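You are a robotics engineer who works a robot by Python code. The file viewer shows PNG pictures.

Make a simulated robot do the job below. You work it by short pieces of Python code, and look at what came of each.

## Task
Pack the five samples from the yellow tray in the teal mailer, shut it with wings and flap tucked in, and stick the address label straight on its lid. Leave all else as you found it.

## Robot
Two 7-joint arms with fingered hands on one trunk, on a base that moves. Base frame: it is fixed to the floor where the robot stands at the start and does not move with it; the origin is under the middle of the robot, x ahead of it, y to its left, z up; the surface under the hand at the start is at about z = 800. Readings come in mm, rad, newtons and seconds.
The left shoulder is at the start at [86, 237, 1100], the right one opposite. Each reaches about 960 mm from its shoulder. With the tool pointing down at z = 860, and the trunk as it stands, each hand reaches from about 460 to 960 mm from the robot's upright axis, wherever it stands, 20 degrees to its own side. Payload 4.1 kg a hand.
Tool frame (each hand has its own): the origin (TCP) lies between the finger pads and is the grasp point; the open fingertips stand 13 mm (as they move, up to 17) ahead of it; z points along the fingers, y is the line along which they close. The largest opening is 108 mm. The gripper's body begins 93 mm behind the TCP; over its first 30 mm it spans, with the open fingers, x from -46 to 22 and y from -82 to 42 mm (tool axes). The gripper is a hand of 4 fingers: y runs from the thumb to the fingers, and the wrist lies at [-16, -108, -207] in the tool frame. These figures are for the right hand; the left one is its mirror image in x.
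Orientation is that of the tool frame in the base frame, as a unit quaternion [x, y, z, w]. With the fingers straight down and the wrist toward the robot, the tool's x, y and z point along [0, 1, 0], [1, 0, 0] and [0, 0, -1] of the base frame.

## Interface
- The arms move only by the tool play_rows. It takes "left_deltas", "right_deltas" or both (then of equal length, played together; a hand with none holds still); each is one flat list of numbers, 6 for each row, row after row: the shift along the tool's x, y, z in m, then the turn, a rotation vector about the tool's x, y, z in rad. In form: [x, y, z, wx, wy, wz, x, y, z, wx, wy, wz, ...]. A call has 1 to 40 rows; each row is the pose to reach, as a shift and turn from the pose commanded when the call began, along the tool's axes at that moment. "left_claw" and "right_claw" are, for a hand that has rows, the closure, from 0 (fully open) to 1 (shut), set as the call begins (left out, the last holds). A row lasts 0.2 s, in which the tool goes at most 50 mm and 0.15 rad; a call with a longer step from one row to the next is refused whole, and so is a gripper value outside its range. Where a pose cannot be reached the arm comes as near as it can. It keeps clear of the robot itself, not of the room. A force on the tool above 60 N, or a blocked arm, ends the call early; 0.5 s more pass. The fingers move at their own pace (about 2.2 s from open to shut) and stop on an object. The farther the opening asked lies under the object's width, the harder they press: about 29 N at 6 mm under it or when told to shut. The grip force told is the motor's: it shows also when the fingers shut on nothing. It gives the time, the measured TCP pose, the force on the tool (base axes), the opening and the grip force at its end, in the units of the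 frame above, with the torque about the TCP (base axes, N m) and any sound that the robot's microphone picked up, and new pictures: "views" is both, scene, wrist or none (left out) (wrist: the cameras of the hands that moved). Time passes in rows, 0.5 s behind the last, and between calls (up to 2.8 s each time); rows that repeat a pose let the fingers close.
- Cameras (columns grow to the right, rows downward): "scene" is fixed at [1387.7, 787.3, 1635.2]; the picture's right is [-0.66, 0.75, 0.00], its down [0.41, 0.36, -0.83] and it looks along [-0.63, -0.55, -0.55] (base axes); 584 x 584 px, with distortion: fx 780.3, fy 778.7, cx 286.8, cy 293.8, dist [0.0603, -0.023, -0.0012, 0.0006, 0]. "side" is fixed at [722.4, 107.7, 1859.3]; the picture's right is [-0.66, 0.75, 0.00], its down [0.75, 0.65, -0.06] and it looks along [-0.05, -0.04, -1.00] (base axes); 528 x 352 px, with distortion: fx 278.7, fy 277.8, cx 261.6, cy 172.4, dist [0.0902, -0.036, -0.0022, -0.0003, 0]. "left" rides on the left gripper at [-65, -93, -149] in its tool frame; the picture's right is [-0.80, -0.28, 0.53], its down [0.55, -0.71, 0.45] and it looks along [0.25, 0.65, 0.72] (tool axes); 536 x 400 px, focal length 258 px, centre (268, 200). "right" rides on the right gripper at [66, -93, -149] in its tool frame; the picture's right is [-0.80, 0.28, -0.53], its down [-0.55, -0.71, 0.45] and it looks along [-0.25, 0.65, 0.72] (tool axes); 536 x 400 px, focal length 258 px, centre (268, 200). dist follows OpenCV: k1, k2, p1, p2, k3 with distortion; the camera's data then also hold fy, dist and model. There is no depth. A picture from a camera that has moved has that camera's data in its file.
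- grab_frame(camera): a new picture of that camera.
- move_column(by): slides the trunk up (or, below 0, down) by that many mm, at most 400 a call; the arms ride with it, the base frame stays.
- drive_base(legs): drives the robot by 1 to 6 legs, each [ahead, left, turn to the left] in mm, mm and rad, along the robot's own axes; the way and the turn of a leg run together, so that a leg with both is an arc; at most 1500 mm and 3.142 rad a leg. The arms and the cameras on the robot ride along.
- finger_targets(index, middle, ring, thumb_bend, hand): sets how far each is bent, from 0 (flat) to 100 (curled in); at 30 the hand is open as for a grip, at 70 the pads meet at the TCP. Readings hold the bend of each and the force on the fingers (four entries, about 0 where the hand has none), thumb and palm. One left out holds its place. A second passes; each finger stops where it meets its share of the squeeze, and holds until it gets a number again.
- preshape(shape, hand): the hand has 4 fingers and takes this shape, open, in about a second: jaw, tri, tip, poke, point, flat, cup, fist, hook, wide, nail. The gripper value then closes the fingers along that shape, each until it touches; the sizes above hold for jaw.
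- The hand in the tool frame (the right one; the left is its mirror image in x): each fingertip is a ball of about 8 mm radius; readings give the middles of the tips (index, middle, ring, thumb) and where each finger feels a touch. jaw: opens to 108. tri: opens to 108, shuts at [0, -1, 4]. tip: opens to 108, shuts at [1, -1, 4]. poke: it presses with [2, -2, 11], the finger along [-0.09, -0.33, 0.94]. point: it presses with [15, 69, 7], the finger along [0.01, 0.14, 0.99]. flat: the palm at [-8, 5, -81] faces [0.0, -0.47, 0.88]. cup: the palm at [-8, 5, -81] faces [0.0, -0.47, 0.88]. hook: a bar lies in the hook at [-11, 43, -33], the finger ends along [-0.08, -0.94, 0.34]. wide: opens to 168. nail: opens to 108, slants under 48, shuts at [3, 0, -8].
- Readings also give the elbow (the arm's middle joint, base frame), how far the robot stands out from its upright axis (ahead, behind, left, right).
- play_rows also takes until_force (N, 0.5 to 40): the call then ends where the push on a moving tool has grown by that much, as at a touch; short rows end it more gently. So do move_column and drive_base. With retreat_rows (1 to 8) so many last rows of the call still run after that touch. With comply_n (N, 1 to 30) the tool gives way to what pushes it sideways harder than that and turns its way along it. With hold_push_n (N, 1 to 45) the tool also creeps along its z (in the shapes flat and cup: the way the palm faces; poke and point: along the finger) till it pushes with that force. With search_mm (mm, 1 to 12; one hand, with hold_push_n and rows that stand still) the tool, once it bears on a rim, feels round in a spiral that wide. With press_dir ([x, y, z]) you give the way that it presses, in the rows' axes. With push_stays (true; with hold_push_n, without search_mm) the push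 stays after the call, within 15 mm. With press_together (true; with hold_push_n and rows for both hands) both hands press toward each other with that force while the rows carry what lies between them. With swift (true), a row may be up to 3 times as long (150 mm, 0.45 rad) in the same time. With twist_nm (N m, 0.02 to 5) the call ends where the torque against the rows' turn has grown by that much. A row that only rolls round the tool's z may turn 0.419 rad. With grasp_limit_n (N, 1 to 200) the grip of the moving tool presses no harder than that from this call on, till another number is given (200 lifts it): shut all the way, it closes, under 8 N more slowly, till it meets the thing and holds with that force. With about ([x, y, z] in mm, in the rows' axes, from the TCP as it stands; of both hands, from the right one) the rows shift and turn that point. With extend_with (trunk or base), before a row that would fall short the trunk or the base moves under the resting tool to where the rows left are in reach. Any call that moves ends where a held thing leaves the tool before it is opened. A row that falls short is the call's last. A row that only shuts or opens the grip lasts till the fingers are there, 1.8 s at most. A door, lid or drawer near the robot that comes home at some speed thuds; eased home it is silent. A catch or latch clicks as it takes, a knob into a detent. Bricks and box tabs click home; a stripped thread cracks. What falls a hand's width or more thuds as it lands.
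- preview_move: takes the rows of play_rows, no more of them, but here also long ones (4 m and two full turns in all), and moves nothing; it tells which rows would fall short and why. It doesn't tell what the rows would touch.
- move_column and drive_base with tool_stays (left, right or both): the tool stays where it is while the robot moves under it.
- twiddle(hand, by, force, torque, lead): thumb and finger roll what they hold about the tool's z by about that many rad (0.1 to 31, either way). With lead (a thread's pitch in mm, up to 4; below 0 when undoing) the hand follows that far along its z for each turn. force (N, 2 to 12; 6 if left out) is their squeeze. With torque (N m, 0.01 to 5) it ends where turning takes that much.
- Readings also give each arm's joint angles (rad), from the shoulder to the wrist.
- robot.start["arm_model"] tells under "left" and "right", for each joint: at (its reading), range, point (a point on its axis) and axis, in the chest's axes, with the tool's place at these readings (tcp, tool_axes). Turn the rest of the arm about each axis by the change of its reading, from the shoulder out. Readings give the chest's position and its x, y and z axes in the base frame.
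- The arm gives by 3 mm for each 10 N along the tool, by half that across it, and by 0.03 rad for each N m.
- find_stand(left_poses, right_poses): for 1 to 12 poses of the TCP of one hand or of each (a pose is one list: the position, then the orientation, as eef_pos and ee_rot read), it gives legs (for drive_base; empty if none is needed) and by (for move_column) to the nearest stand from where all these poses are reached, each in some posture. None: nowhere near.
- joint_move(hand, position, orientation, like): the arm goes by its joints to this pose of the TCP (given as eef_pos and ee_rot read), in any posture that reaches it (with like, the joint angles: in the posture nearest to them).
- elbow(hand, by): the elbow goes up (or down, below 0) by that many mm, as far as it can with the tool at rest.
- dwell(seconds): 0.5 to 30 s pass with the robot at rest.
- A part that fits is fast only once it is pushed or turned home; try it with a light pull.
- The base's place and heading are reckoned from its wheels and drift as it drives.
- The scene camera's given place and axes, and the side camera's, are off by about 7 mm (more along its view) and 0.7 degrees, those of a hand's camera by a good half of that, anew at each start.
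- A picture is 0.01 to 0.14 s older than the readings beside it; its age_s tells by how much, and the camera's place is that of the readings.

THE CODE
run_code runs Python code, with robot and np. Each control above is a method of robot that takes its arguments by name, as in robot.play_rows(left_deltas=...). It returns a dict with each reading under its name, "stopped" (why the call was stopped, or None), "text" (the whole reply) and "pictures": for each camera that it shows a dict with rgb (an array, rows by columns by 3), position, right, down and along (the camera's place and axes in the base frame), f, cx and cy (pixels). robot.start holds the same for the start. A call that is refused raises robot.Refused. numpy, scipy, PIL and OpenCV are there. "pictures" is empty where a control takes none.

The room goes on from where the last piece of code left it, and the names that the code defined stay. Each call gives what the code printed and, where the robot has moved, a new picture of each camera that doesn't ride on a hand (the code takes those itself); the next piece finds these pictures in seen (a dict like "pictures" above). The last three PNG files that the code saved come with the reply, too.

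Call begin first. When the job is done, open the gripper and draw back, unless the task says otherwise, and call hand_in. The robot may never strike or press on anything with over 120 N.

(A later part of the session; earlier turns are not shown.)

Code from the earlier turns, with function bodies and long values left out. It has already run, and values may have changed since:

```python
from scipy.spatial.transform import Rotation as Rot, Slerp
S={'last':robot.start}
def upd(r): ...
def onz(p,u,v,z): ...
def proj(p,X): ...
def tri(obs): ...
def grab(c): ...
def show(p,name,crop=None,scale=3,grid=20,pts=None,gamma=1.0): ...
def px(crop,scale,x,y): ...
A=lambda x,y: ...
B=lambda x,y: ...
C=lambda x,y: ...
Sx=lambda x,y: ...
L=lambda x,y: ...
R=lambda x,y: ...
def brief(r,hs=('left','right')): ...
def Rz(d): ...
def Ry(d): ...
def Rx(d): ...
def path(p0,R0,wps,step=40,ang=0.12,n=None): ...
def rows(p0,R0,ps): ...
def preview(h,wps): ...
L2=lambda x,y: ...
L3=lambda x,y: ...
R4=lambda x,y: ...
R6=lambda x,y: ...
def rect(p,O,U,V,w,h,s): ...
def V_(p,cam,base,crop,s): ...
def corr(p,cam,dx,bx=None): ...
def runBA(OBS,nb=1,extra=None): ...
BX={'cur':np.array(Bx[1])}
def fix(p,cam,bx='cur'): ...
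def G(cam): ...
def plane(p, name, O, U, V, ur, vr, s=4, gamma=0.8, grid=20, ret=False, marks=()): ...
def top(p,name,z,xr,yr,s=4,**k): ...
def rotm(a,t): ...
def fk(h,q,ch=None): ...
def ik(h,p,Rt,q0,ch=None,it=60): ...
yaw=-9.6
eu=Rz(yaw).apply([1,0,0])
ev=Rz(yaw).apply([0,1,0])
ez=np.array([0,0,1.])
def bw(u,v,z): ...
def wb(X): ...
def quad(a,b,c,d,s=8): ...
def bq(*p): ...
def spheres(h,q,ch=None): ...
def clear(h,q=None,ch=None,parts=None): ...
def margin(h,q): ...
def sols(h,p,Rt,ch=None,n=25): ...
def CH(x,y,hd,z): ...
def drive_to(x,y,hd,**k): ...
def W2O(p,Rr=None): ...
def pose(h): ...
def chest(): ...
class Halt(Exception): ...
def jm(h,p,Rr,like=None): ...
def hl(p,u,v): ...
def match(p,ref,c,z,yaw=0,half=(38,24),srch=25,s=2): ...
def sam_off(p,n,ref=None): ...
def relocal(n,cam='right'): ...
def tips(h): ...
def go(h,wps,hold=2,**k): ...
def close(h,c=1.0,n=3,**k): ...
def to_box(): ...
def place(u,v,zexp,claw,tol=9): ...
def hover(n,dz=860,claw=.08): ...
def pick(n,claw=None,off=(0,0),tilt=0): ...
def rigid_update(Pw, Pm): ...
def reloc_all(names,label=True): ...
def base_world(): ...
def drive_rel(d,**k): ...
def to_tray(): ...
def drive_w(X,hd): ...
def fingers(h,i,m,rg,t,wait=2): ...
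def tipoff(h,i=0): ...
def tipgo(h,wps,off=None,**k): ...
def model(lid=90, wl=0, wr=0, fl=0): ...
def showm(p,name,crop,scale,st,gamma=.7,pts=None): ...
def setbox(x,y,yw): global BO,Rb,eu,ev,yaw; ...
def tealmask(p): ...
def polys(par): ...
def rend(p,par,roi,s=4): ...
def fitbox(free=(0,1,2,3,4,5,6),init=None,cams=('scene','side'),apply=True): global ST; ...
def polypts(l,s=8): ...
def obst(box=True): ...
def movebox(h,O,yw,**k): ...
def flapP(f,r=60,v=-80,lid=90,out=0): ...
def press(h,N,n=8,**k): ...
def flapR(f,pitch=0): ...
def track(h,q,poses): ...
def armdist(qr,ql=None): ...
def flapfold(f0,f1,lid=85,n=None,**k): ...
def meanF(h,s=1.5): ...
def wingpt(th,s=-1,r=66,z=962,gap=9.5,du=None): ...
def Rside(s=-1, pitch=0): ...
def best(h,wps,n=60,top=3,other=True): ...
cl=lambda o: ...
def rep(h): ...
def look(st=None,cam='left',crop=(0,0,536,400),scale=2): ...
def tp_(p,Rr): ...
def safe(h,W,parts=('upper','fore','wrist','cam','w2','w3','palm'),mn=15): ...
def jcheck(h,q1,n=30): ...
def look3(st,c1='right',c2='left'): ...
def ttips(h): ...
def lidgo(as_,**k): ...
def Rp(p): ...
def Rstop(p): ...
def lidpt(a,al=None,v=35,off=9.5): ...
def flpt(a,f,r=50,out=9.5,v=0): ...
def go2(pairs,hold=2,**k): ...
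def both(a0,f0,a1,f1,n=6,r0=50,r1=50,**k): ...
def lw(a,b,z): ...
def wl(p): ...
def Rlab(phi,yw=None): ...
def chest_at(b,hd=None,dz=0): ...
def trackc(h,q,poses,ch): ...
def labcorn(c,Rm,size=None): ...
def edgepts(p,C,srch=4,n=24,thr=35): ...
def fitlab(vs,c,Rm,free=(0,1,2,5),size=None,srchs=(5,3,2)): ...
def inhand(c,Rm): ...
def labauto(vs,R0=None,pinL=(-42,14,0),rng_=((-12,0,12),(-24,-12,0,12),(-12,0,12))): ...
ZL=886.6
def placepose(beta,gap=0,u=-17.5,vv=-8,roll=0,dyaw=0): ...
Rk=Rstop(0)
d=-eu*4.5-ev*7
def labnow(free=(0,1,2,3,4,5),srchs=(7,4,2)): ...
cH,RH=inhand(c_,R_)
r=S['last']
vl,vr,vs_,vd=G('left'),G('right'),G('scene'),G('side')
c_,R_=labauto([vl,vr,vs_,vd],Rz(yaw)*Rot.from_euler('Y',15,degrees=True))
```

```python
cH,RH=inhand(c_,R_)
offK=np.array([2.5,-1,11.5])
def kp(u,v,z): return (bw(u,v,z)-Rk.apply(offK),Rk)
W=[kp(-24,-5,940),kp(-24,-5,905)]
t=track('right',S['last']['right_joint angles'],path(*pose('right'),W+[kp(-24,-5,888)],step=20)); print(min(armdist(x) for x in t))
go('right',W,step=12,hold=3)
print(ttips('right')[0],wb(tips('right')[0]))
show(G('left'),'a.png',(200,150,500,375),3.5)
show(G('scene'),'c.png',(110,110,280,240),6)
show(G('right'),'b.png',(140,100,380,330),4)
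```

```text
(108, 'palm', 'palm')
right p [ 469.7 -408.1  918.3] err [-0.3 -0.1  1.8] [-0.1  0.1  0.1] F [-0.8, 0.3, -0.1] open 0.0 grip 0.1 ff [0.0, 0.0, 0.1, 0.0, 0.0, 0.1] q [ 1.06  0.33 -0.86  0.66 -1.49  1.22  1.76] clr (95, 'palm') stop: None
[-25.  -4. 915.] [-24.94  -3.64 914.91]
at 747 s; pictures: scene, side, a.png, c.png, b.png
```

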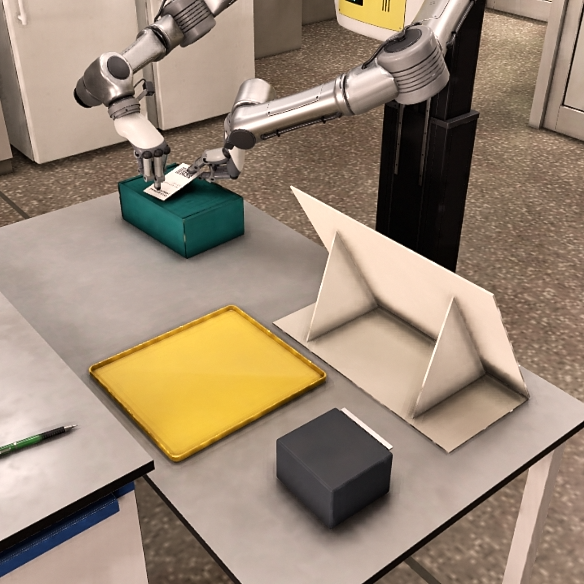

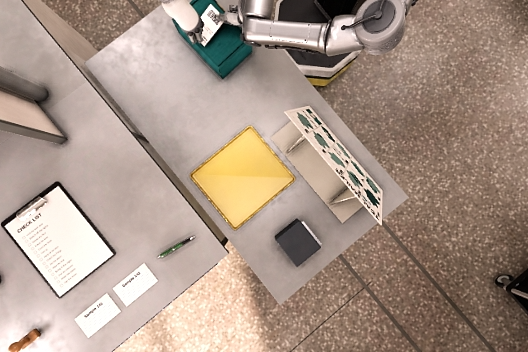

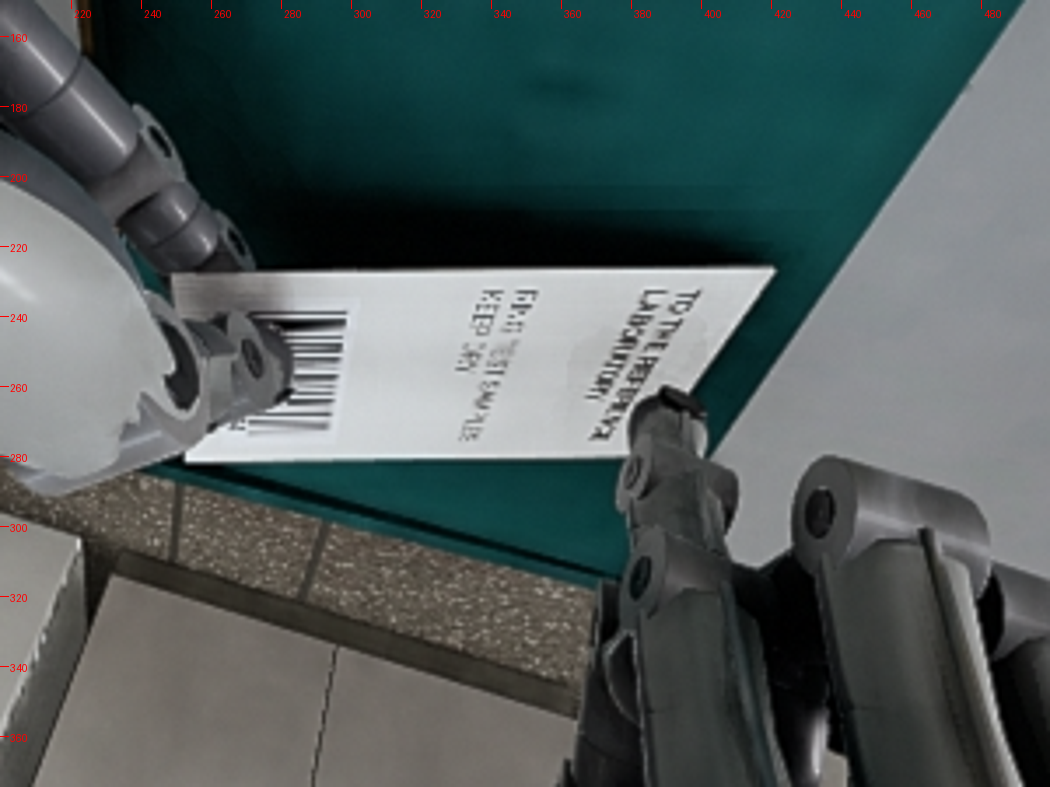

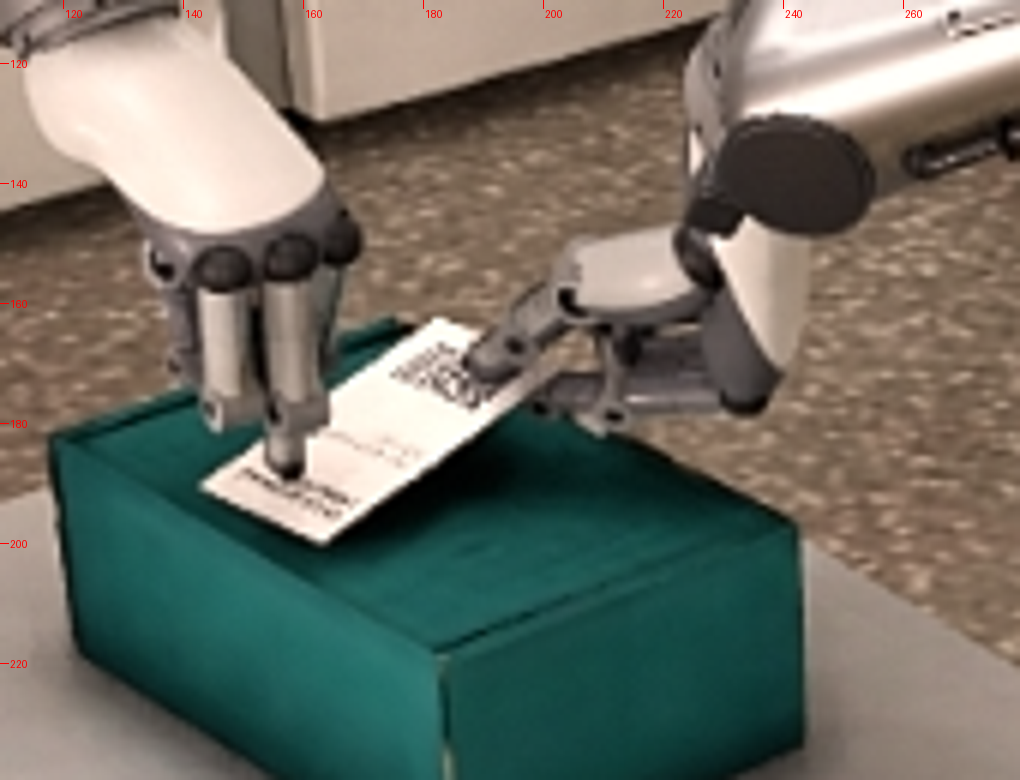

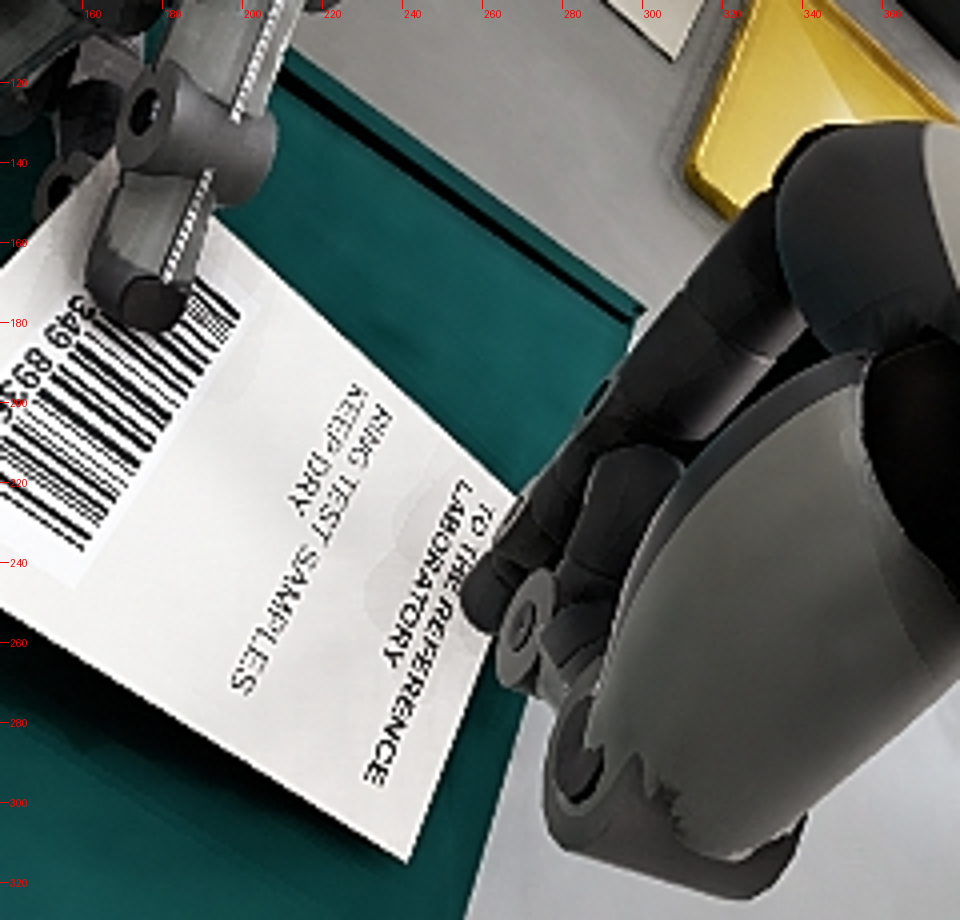

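```python
for z in (898,895,893,891.5,890,888.5):
    r=go('right',[kp(-24,-5,z)],step=2,hold=2,until_force=3,quiet=True)
    print(z,wb(tips('right')[0]).round(1),r['right_finger forces'],r['right_wrist_force'],r['stopped'],r['left_fingertips'][0],r['left_fingertips'][3])
    if r['right_finger forces'][0]>1.0 or r['stopped']: break
r=press('right',3,n=6,press_dir=[0,0,1])
vl,vr,vs_,vd=G('left'),G('right'),G('scene'),G('side')
c_,R_,_=fitlab([vl,vr,vs_],c_,R_,free=(0,1,2,3,4,5),srchs=(8,5,3,2)); print([wb(x).round(1) for x in labcorn(c_,R_)])
show(vl,'a.png',(200,150,500,375),3.5,pts=labcorn(c_,R_))
show(vs_,'c.png',(110,110,280,240),6)
show(vr,'b.png',(100,100,380,340),4)
```

```text
898 [-24.6  -3.1 904.6] [0.6, 0.1, 0.1, 0.1, 0.1, 0.0] [1.6, 0.0, 0.7] None [-3.4, 3.5, 3.3] [-2.4, -5.2, 3.0]
895 [-24.7  -3.2 902.8] [1.4, 0.0, 0.0, 0.0, 0.0, 0.1] [0.3, -0.7, 0.3] None [-3.4, 3.5, 3.3] [-2.4, -5.2, 3.0]
right press [-22.3  -4.1 906.2] F [1.3, -1.8, 4.6] ff [3.8, 0.0, 0.1, 0.0, 0.1, 0.0] [[2.3, 0.1, 3.6], [-10.6, -4.5, -51.1], [-26.9, -6.7, -58.9], [6.5, -2.2, -44.3]] None
chest axes: [[0.9937, -0.112, -0.0047], [0.112, 0.9937, -0.0004], [0.0048, -0.0001, 1.0]]
label c [ 424.1 -409.2  906.7] ypr [-3.1 18.6 -0.3] size [115.5  76.5] n [[3, 22, 0, 23], [20, 20, 13, 24], [10, 21, 24, 14]] med 0.28
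[array([-120.4,  -49.8,  925.3]), array([-123.4,   26.7,  924.9]), array([-14. ,  30.8, 888.1]), array([-11. , -45.6, 888.6])]
at 751 s; pictures: scene, side, a.png, c.png, b.png
```

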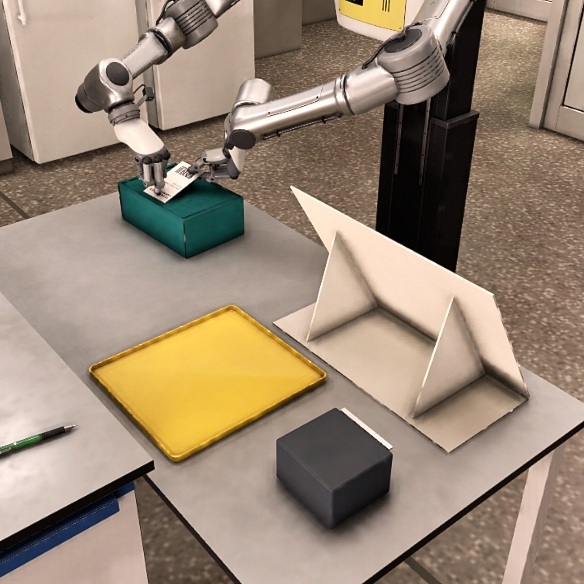

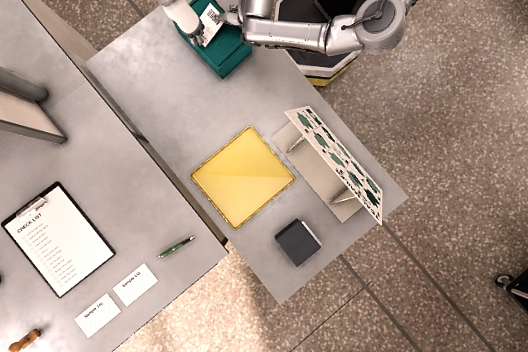

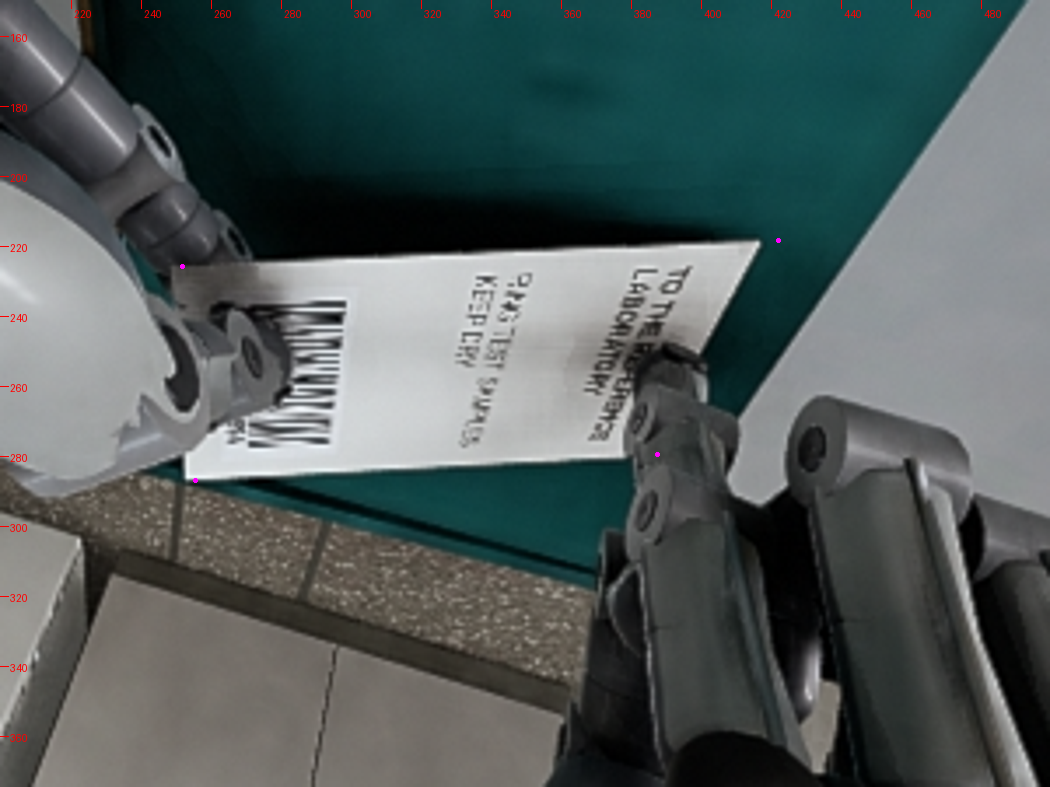

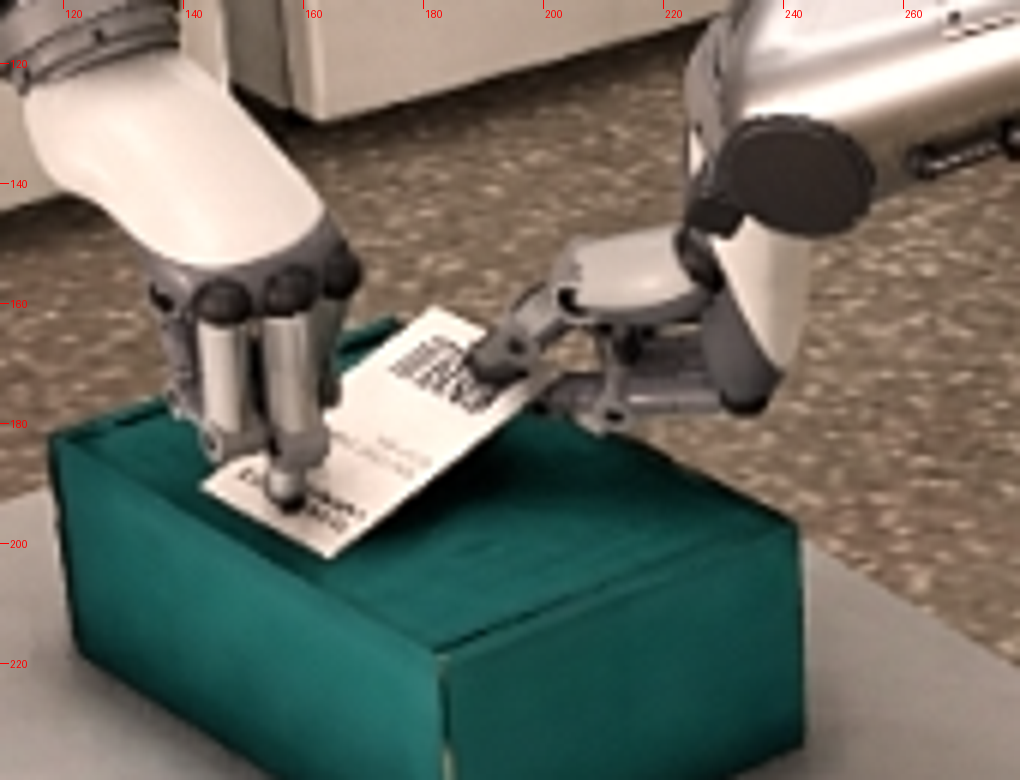

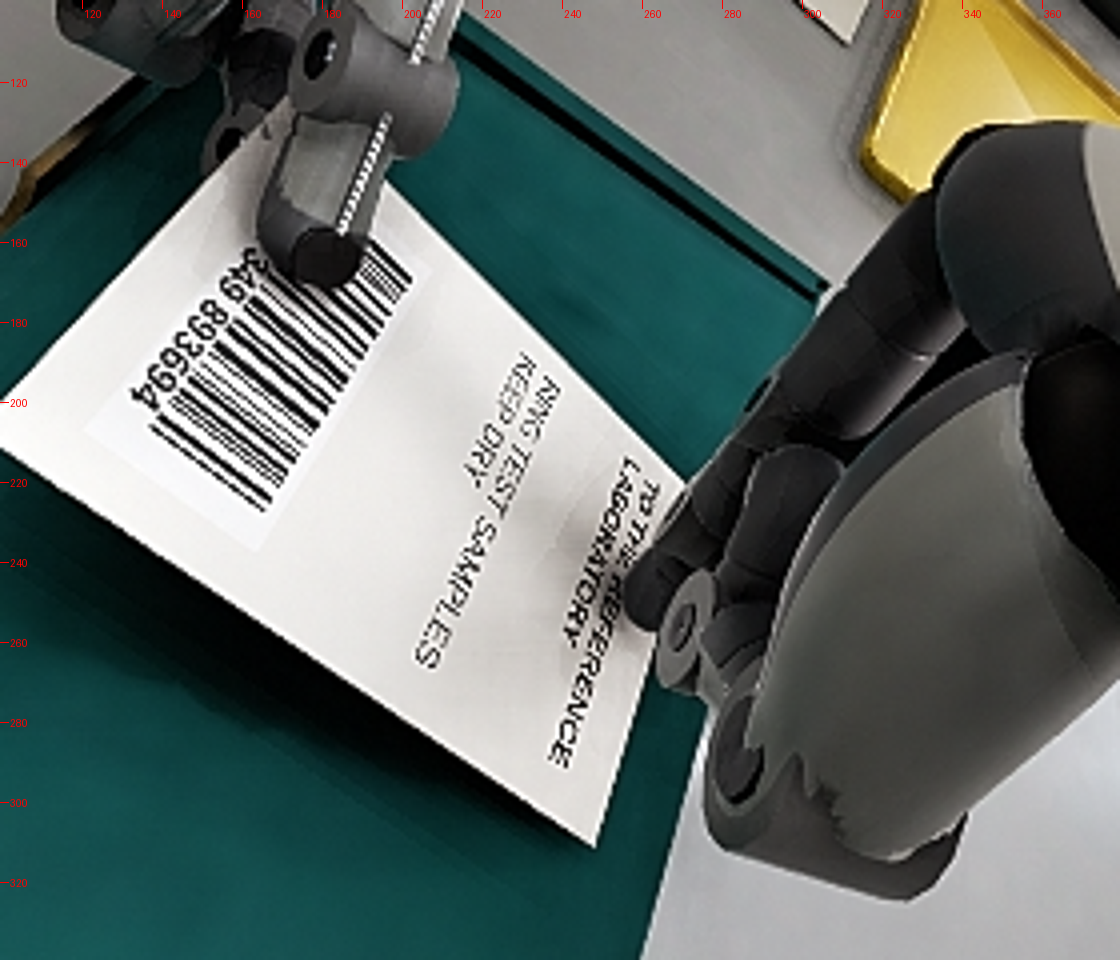

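```python
r=close('left',cl(9),n=4)
print(ttips('left'),r['right_finger forces'])
vl,vr,vs_=G('left'),G('right'),G('scene')
c_,R_,_=fitlab([vr,vs_],c_,R_,free=(0,1,2,3,4,5),srchs=(10,6,3,2)); print([wb(x).round(1) for x in labcorn(c_,R_)])
show(vl,'a.png',(200,150,500,375),3.5)
show(vs_,'c.png',(110,110,280,240),6)
show(vr,'b.png',(80,100,380,340),3.6)
```

```text
left claw 0.9166666666666666 p [ 378.3 -390.6  925.4] open 7.8 grip 0.1 ff [0.5, 0.0, 0.0, 0.0, 0.0, 0.0] F [-0.6, -0.1, -0.7] stop None
[array([-115.,    5.,  913.]), array([-150.,   50.,  956.]), array([-164.,   44.,  967.]), array([-108.,    3.,  933.])] [3.4, 0.0, 0.0, 0.0, 0.0, 0.0]
label c [ 423.6 -408.6  904.8] ypr [-3.2 16.5  0.7] size [115.5  76.5] n [[24, 19, 13, 24], [14, 24, 24, 16]] med 0.16
[array([-121.8,  -49.2,  920.8]), array([-124.4,   27.3,  921.6]), array([-13.7,  31.4, 888.8]), array([-11.1, -45.1, 887.9])]
at 753 s; pictures: scene, side, a.png, c.png, b.png
```

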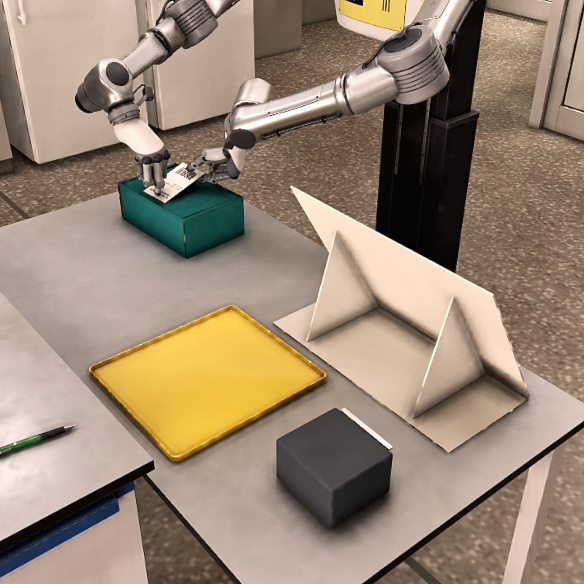

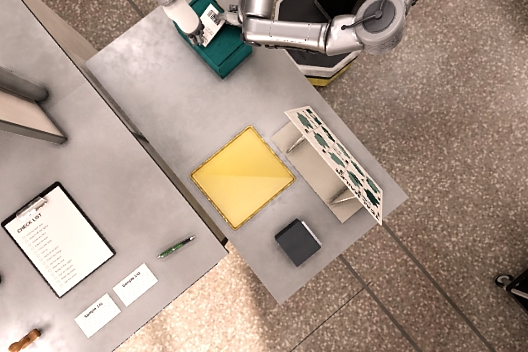

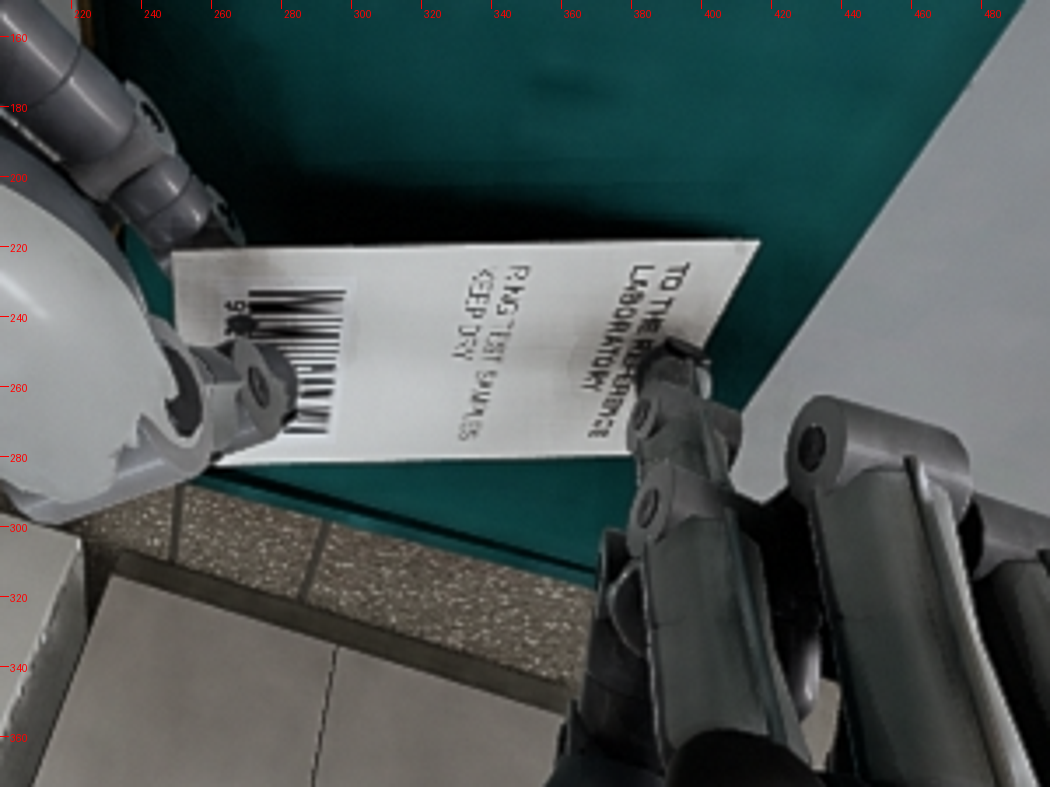

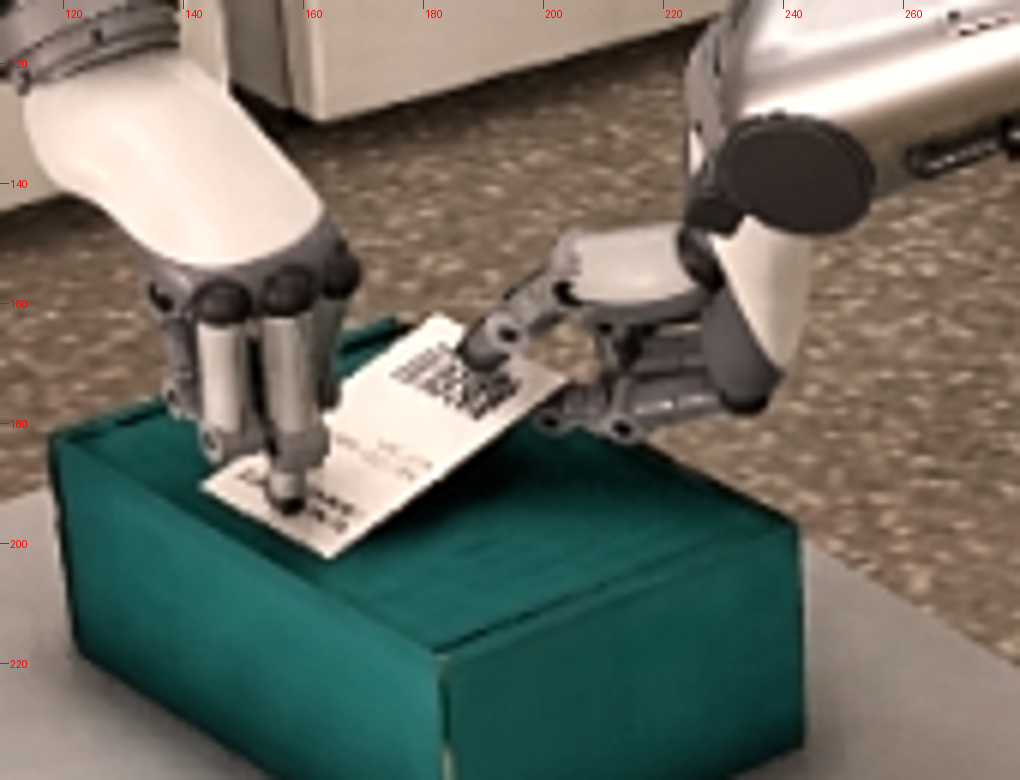

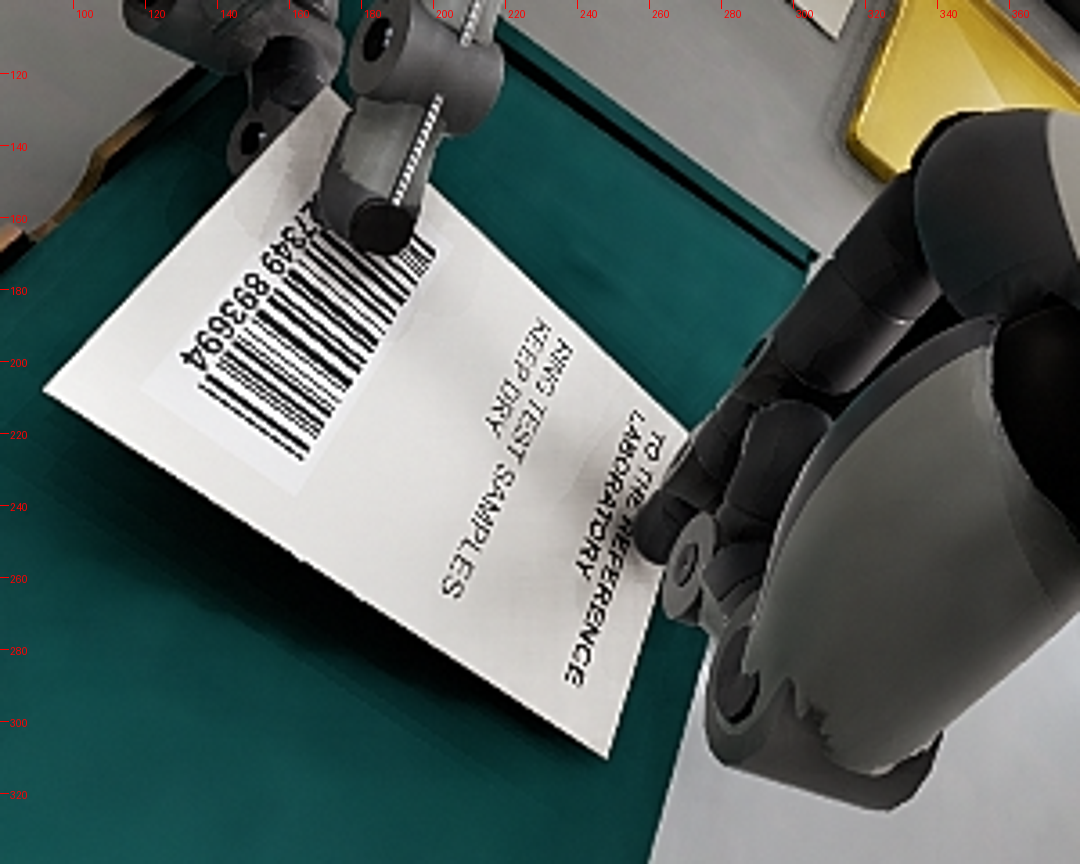

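```python
p0=pose('left')[0]
r=go('left',[(p0-eu*14+ev*1,None),(p0-eu*36+ev*3+ez*2,None)],step=2,hold=3,until_force=4)
print(ttips('left'),r['right_finger forces'],wb(tips('right')[0]))
vl,vr,vs_=G('left'),G('right'),G('scene')
c_,R_,_=fitlab([vr,vs_],bw(-70,-9,888),Rz(-3.3),free=(0,1,2,3,4,5),srchs=(10,6,3,2)); print([wb(x).round(1) for x in labcorn(c_,R_)])
show(vl,'a.png',(200,100,536,375),3.2)
show(vs_,'c.png',(110,110,280,240),6)
show(vr,'b.png',(80,100,380,340),3.6)
```

```text
left p [ 342.6 -384.3  927.1] err [-0.1  0.  -0.3] [0. 0. 0.] F [0.2, 0.8, -0.7] open 10.4 grip 0.0 ff [0.0, 0.1, 0.1, 0.0, 0.0, 0.0] q [ 1.13  0.8  -1.54  1.64 -1.56  0.56  0.25] clr (77, 'palm') stop: None
[array([-155.,    7.,  915.]), array([-179.,   42.,  954.]), array([-195.,   38.,  967.]), array([-142.,    5.,  937.])] [3.8, 0.0, 0.1, 0.1, 0.0, 0.0] [-26.12  -6.49 899.12]
label c [ 421.  -407.7  888.2] ypr [-3.7 -1.1  0.5] size [115.5  76.5] n [[24, 24, 10, 24], [24, 24, 17, 18]] med 0.18
[array([-127.1,  -48.1,  886.8]), array([-129.2,   28.4,  887.4]), array([-13.7,  31.5, 889.6]), array([-11.7, -44.9, 889. ])]
at 758 s; pictures: scene, side, a.png, c.png, b.png
```

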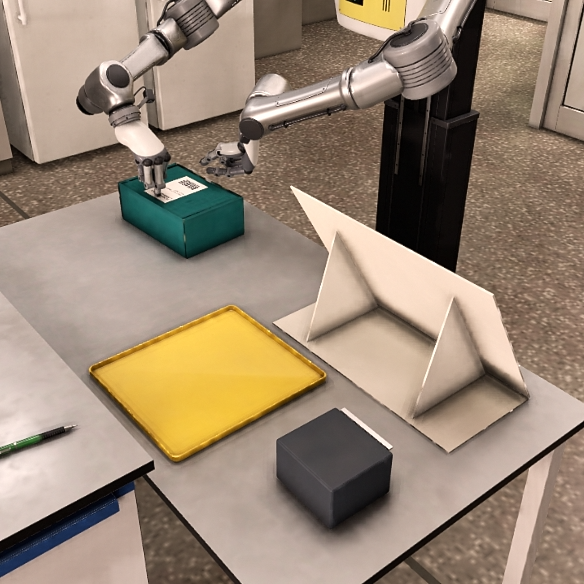

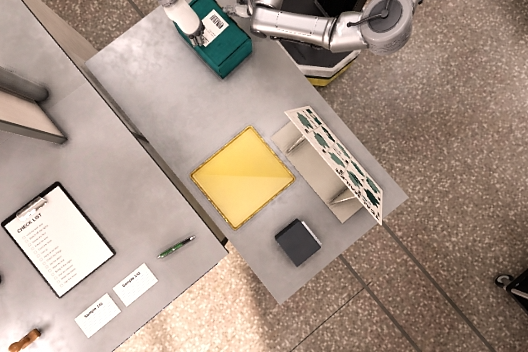

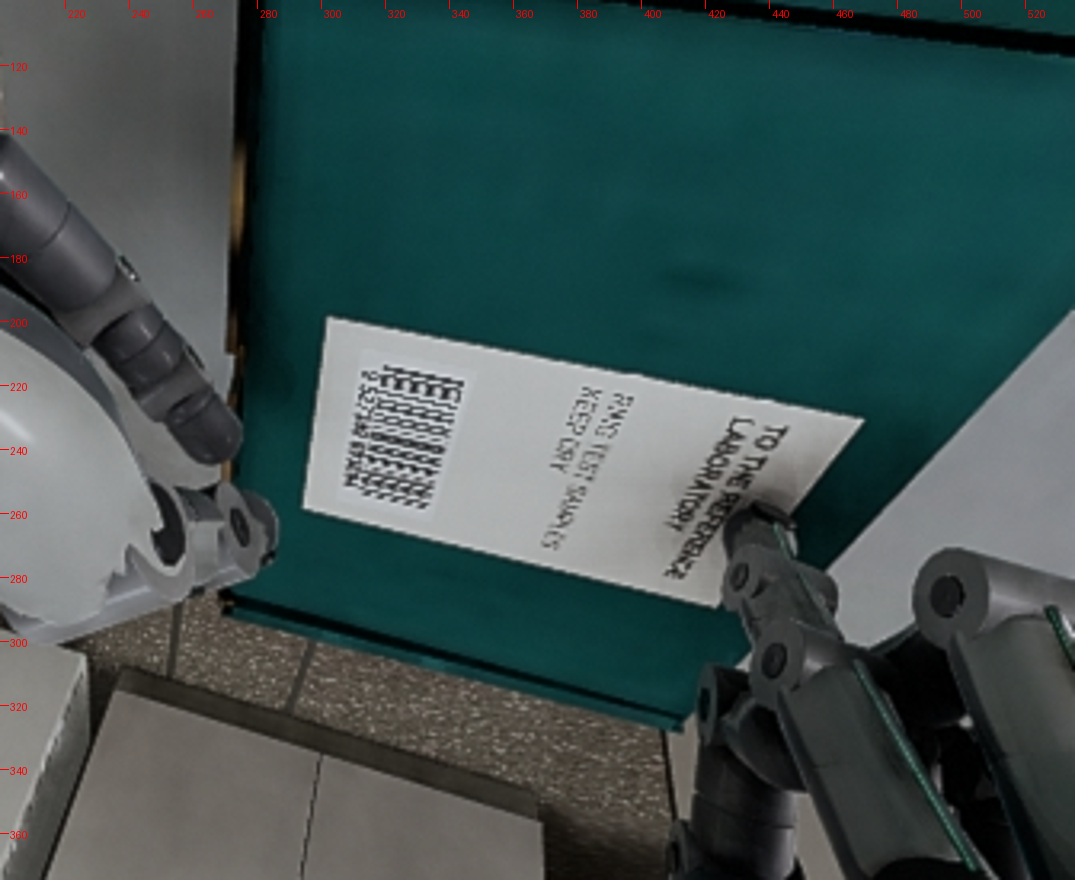

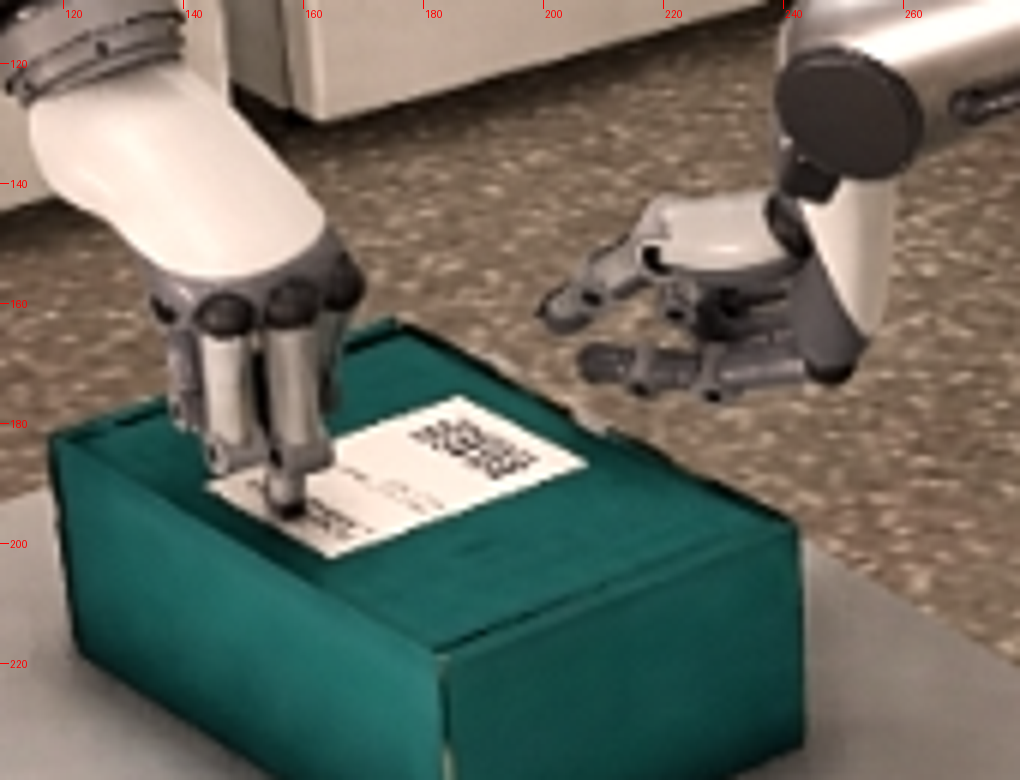

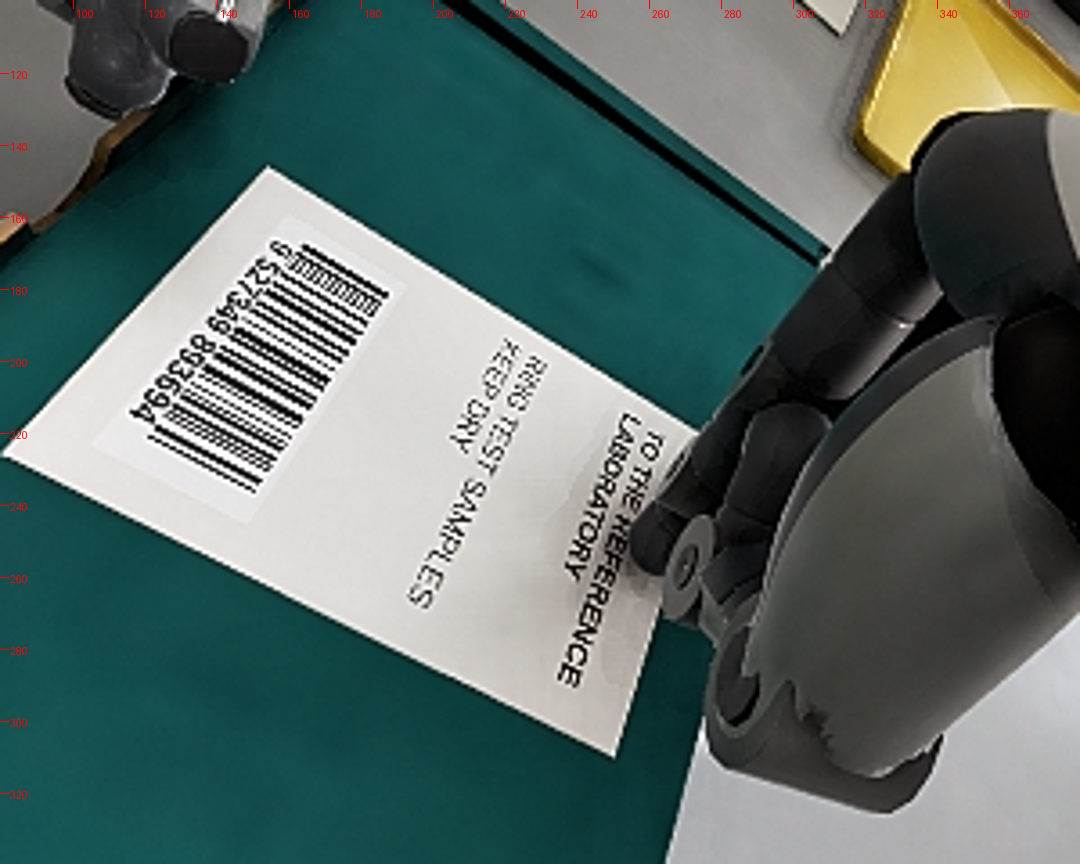

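```python
W=[(pose('left')[0]-eu*10+ev*30+ez*50,None),(bw(-160,130,1040),None)]
safe('left',W); go('left',W,step=15)
def pushat(N=9,n=10):
    r=upd(robot.play_rows(right_deltas=[0.]*6*n,hold_push_n=N,press_dir=[0,0,1]))
    print('  push',wb(tips('right')[0]).round(1),r['right_mean force'],r['right_finger forces'],r['stopped'],[l for l in r['text'].split('\n') if any(w in l.lower() for w in('sound','click','thud','heard'))])
    return r
pushat()
def labpt(a,b): return wb(c_+R_.apply([a,b,0]))
for a,b in ((0,0),(-45,0)):
    u,v,_=labpt(a,b)
    p0=pose('right')[0]
    go('right',[(p0+ez*14,Rk),kp(u,v,902)],step=10,hold=1,quiet=True)
    go('right',[kp(u,v,888)],step=3,hold=1,until_force=2,quiet=True)
    pushat()
c2,R2,_=fitlab([G('scene'),G('side')],c_,R_,free=(0,1,2,5)); par=fitbox(free=(0,1,2),apply=False)
show(G('scene'),'c.png',(110,110,280,240),6)
show(G('left'),'a.png',None,2)
```

```text
pred clearance (91, 'palm') margin 0.63 [ 1.14  1.19 -1.43  1.88 -1.3   0.68  0.01]
left p [ 345.1 -262.9 1040.1] err [ 0.6 -1.1  0.1] [-0.1 -0.1 -0.1] F [0.2, -0.2, -0.7] open 10.4 grip 0.0 ff [0.0, 0.0, 0.0, 0.0, 0.0, 0.0] q [ 1.14  1.19 -1.42  1.89 -1.32  0.68  0.03] clr (174, 'cam') stop: None
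  push [-23.7  -3.2 899. ] [0.51, 0.62, 8.04] [9.7, 0.1, 0.0, 0.0, 0.0, 0.0] None []
  push [-68.4  -8.1 894. ] [-1.09, -0.44, 8.16] [8.3, 0.1, 0.0, 0.0, 0.0, 0.1] None []
  push [-116.9  -10.6  893.1] [-0.15, -0.12, 8.01] [9.6, 0.0, 0.0, 0.0, 0.0, 0.0] None []
label c [ 417.  -408.8  885.7] ypr [-6.7 -1.1  0.5] size [115.5  76.5] n [[15, 24, 24, 24], [12, 24, 24, 16]] med 0.26
fit x,y,yaw,lid,wl,wr,fl [ 492.4 -405.3   -5.     0.    89.5   93.    90. ]
at 776 s; pictures: scene, side, c.png, a.png
```

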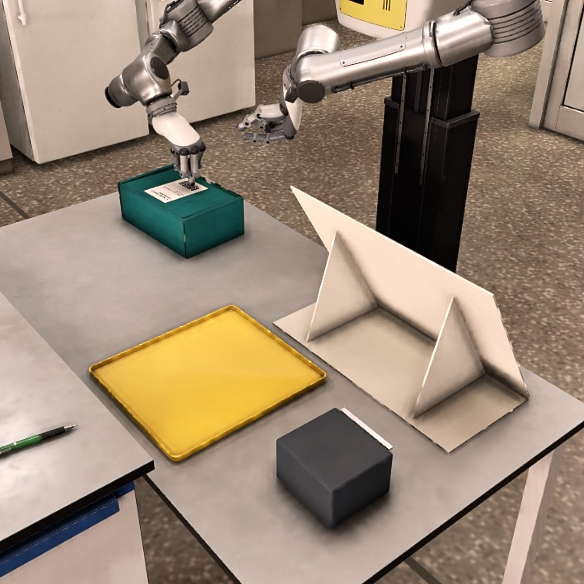

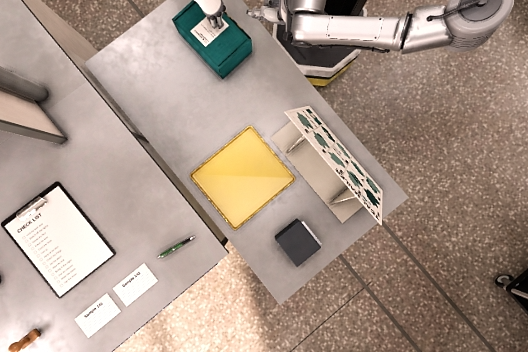

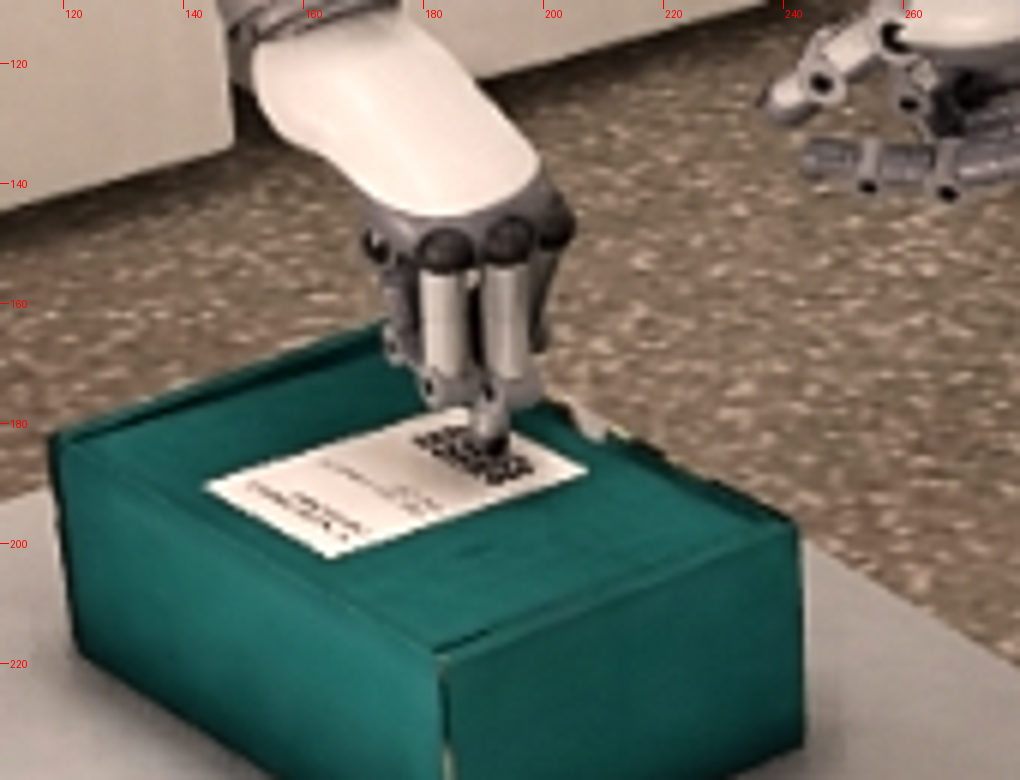

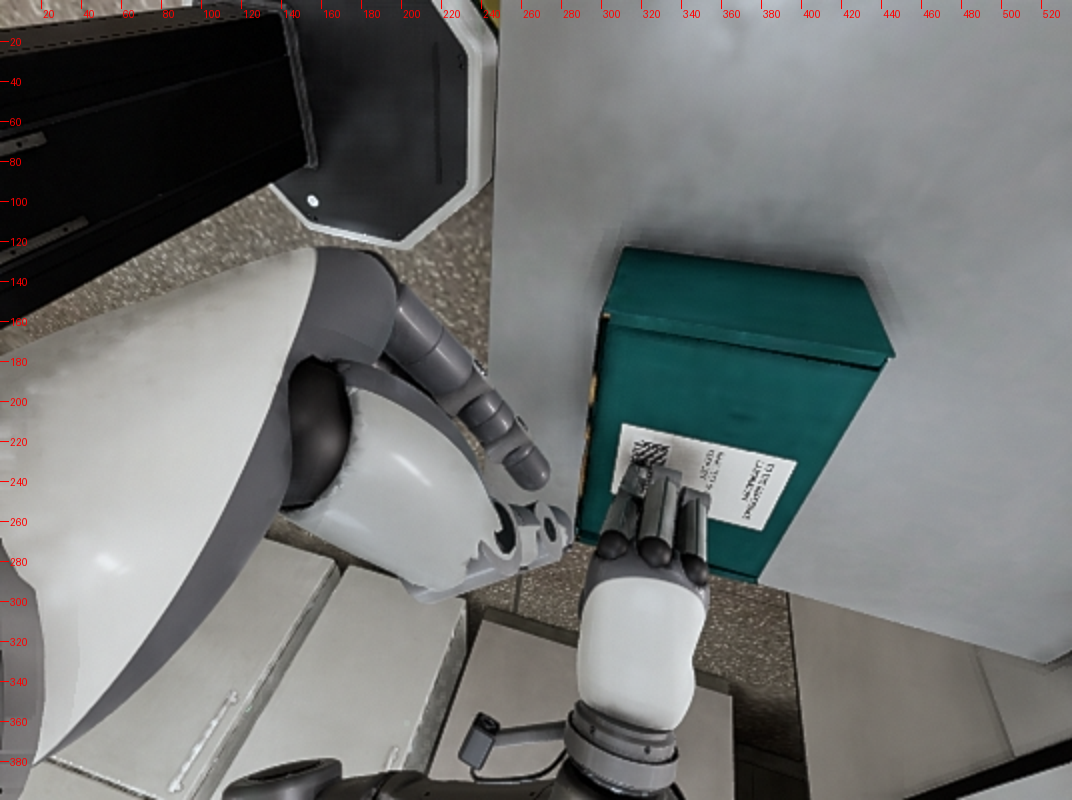

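```python
for a,b in ((-46,27),(-46,-27),(0,-27),(46,-27),(46,27),(0,27)):
    u,v,_=labpt(a,b)
    p0=pose('right')[0]
    go('right',[(p0+ez*15,Rk),kp(u,v,901)],step=10,hold=1,quiet=True)
    go('right',[kp(u,v,884)],step=3,hold=1,until_force=2,quiet=True)
    pushat(6,7)
p0=pose('right')[0]
go('right',[(p0+ez*15,Rk)],step=5,quiet=True)
go('right',[kp(-50,-95,960)],step=20,hold=3)
vr,vl,vs_=G('right'),G('left'),G('scene')
for vv in([vr],[vl],[vs_,G('side')]):
    c2,R2,_=fitlab(vv,bw(-72,-9,886),Rz(-4)*Rot.from_euler('Y',-2,degrees=True),free=(0,1,2,3,4,5),srchs=(8,5,3,2)); print('   ',[wb(x).round(1) for x in labcorn(c2,R2)])
plane(vr,'b.png',bw(0,0,ZL),ev,eu,(130,-130),(20,-170),4,grid=10)
show(vs_,'c.png',(110,130,280,270),6)
show(vr,'a.png',None,2)
```

```text
push [-119.    19.2  895.2] [-0.44, -0.52, 5.96] [7.2, 0.1, 0.0, 0.1, 0.0, 0.0] None []
  push [-114.   -33.4  895.4] [-0.11, 0.48, 5.59] [6.5, 0.0, 0.1, 0.0, 0.1, 0.0] None []
  push [-67.1 -34.9 896. ] [-0.17, -0.28, 5.73] [7.3, 0.0, 0.0, 0.1, 0.0, 0.1] None []
  push [-25.1 -32.6 898.1] [-0.9, 0.34, 4.91] [6.9, 0.0, 0.0, 0.0, 0.1, 0.0] None []
  push [-25.   22.3 898.9] [-0.89, 0.56, 4.77] [5.2, 0.0, 0.0, 0.0, 0.0, 0.0] None []
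  push [-72.9  19.3 896. ] [-0.88, 0.14, 5.32] [6.8, 0.0, 0.0, 0.0, 0.0, 0.0] None []
right p [ 435.1 -496.4  970.1] err [-0.8 -1.2 -1.4] [-0.1 -0.3  0.1] F [0.1, 0.3, 0.0] open 0.0 grip 0.0 ff [0.0, 0.0, 0.0, 0.0, 0.1, 0.0] q [ 1.02  0.6  -0.9   0.96 -1.38  1.27  1.83] clr (149, 'palm') stop: None
label c [ 420.6 -407.6  886.9] ypr [-3.6 -0.9  1. ] size [115.5  76.5] n [[24, 24, 9, 22]] med 0.08
    [array([-127.4,  -48.2,  885.3]), array([-129.7,   28.3,  886.6]), array([-14.3,  31.7, 888.5]), array([-12. , -44.8, 887.1])]
label c [ 415.9 -409.4  888.1] ypr [-3.7 -0.8 -1.1] size [115.5  76.5] n [[24, 24, 24, 24]] med 0.07
    [array([-132. ,  -50.3,  888. ]), array([-134. ,   26.2,  886.6]), array([-18.6,  29.3, 888.2]), array([-16.5, -47.1, 889.6])]
label c [ 417.5 -408.9  887.6] ypr [-4.2 -1.2 -0.5] size [115.5  76.5] n [[24, 24, 24, 24], [24, 24, 24, 24]] med 0.1
    [array([-130.8,  -49. ,  886.7]), array([-132.2,   27.4,  886. ]), array([-16.8,  29.5, 888.5]), array([-15.4, -47. , 889.2])]
at 811 s; pictures: scene, side, b.png, c.png, a.png
```

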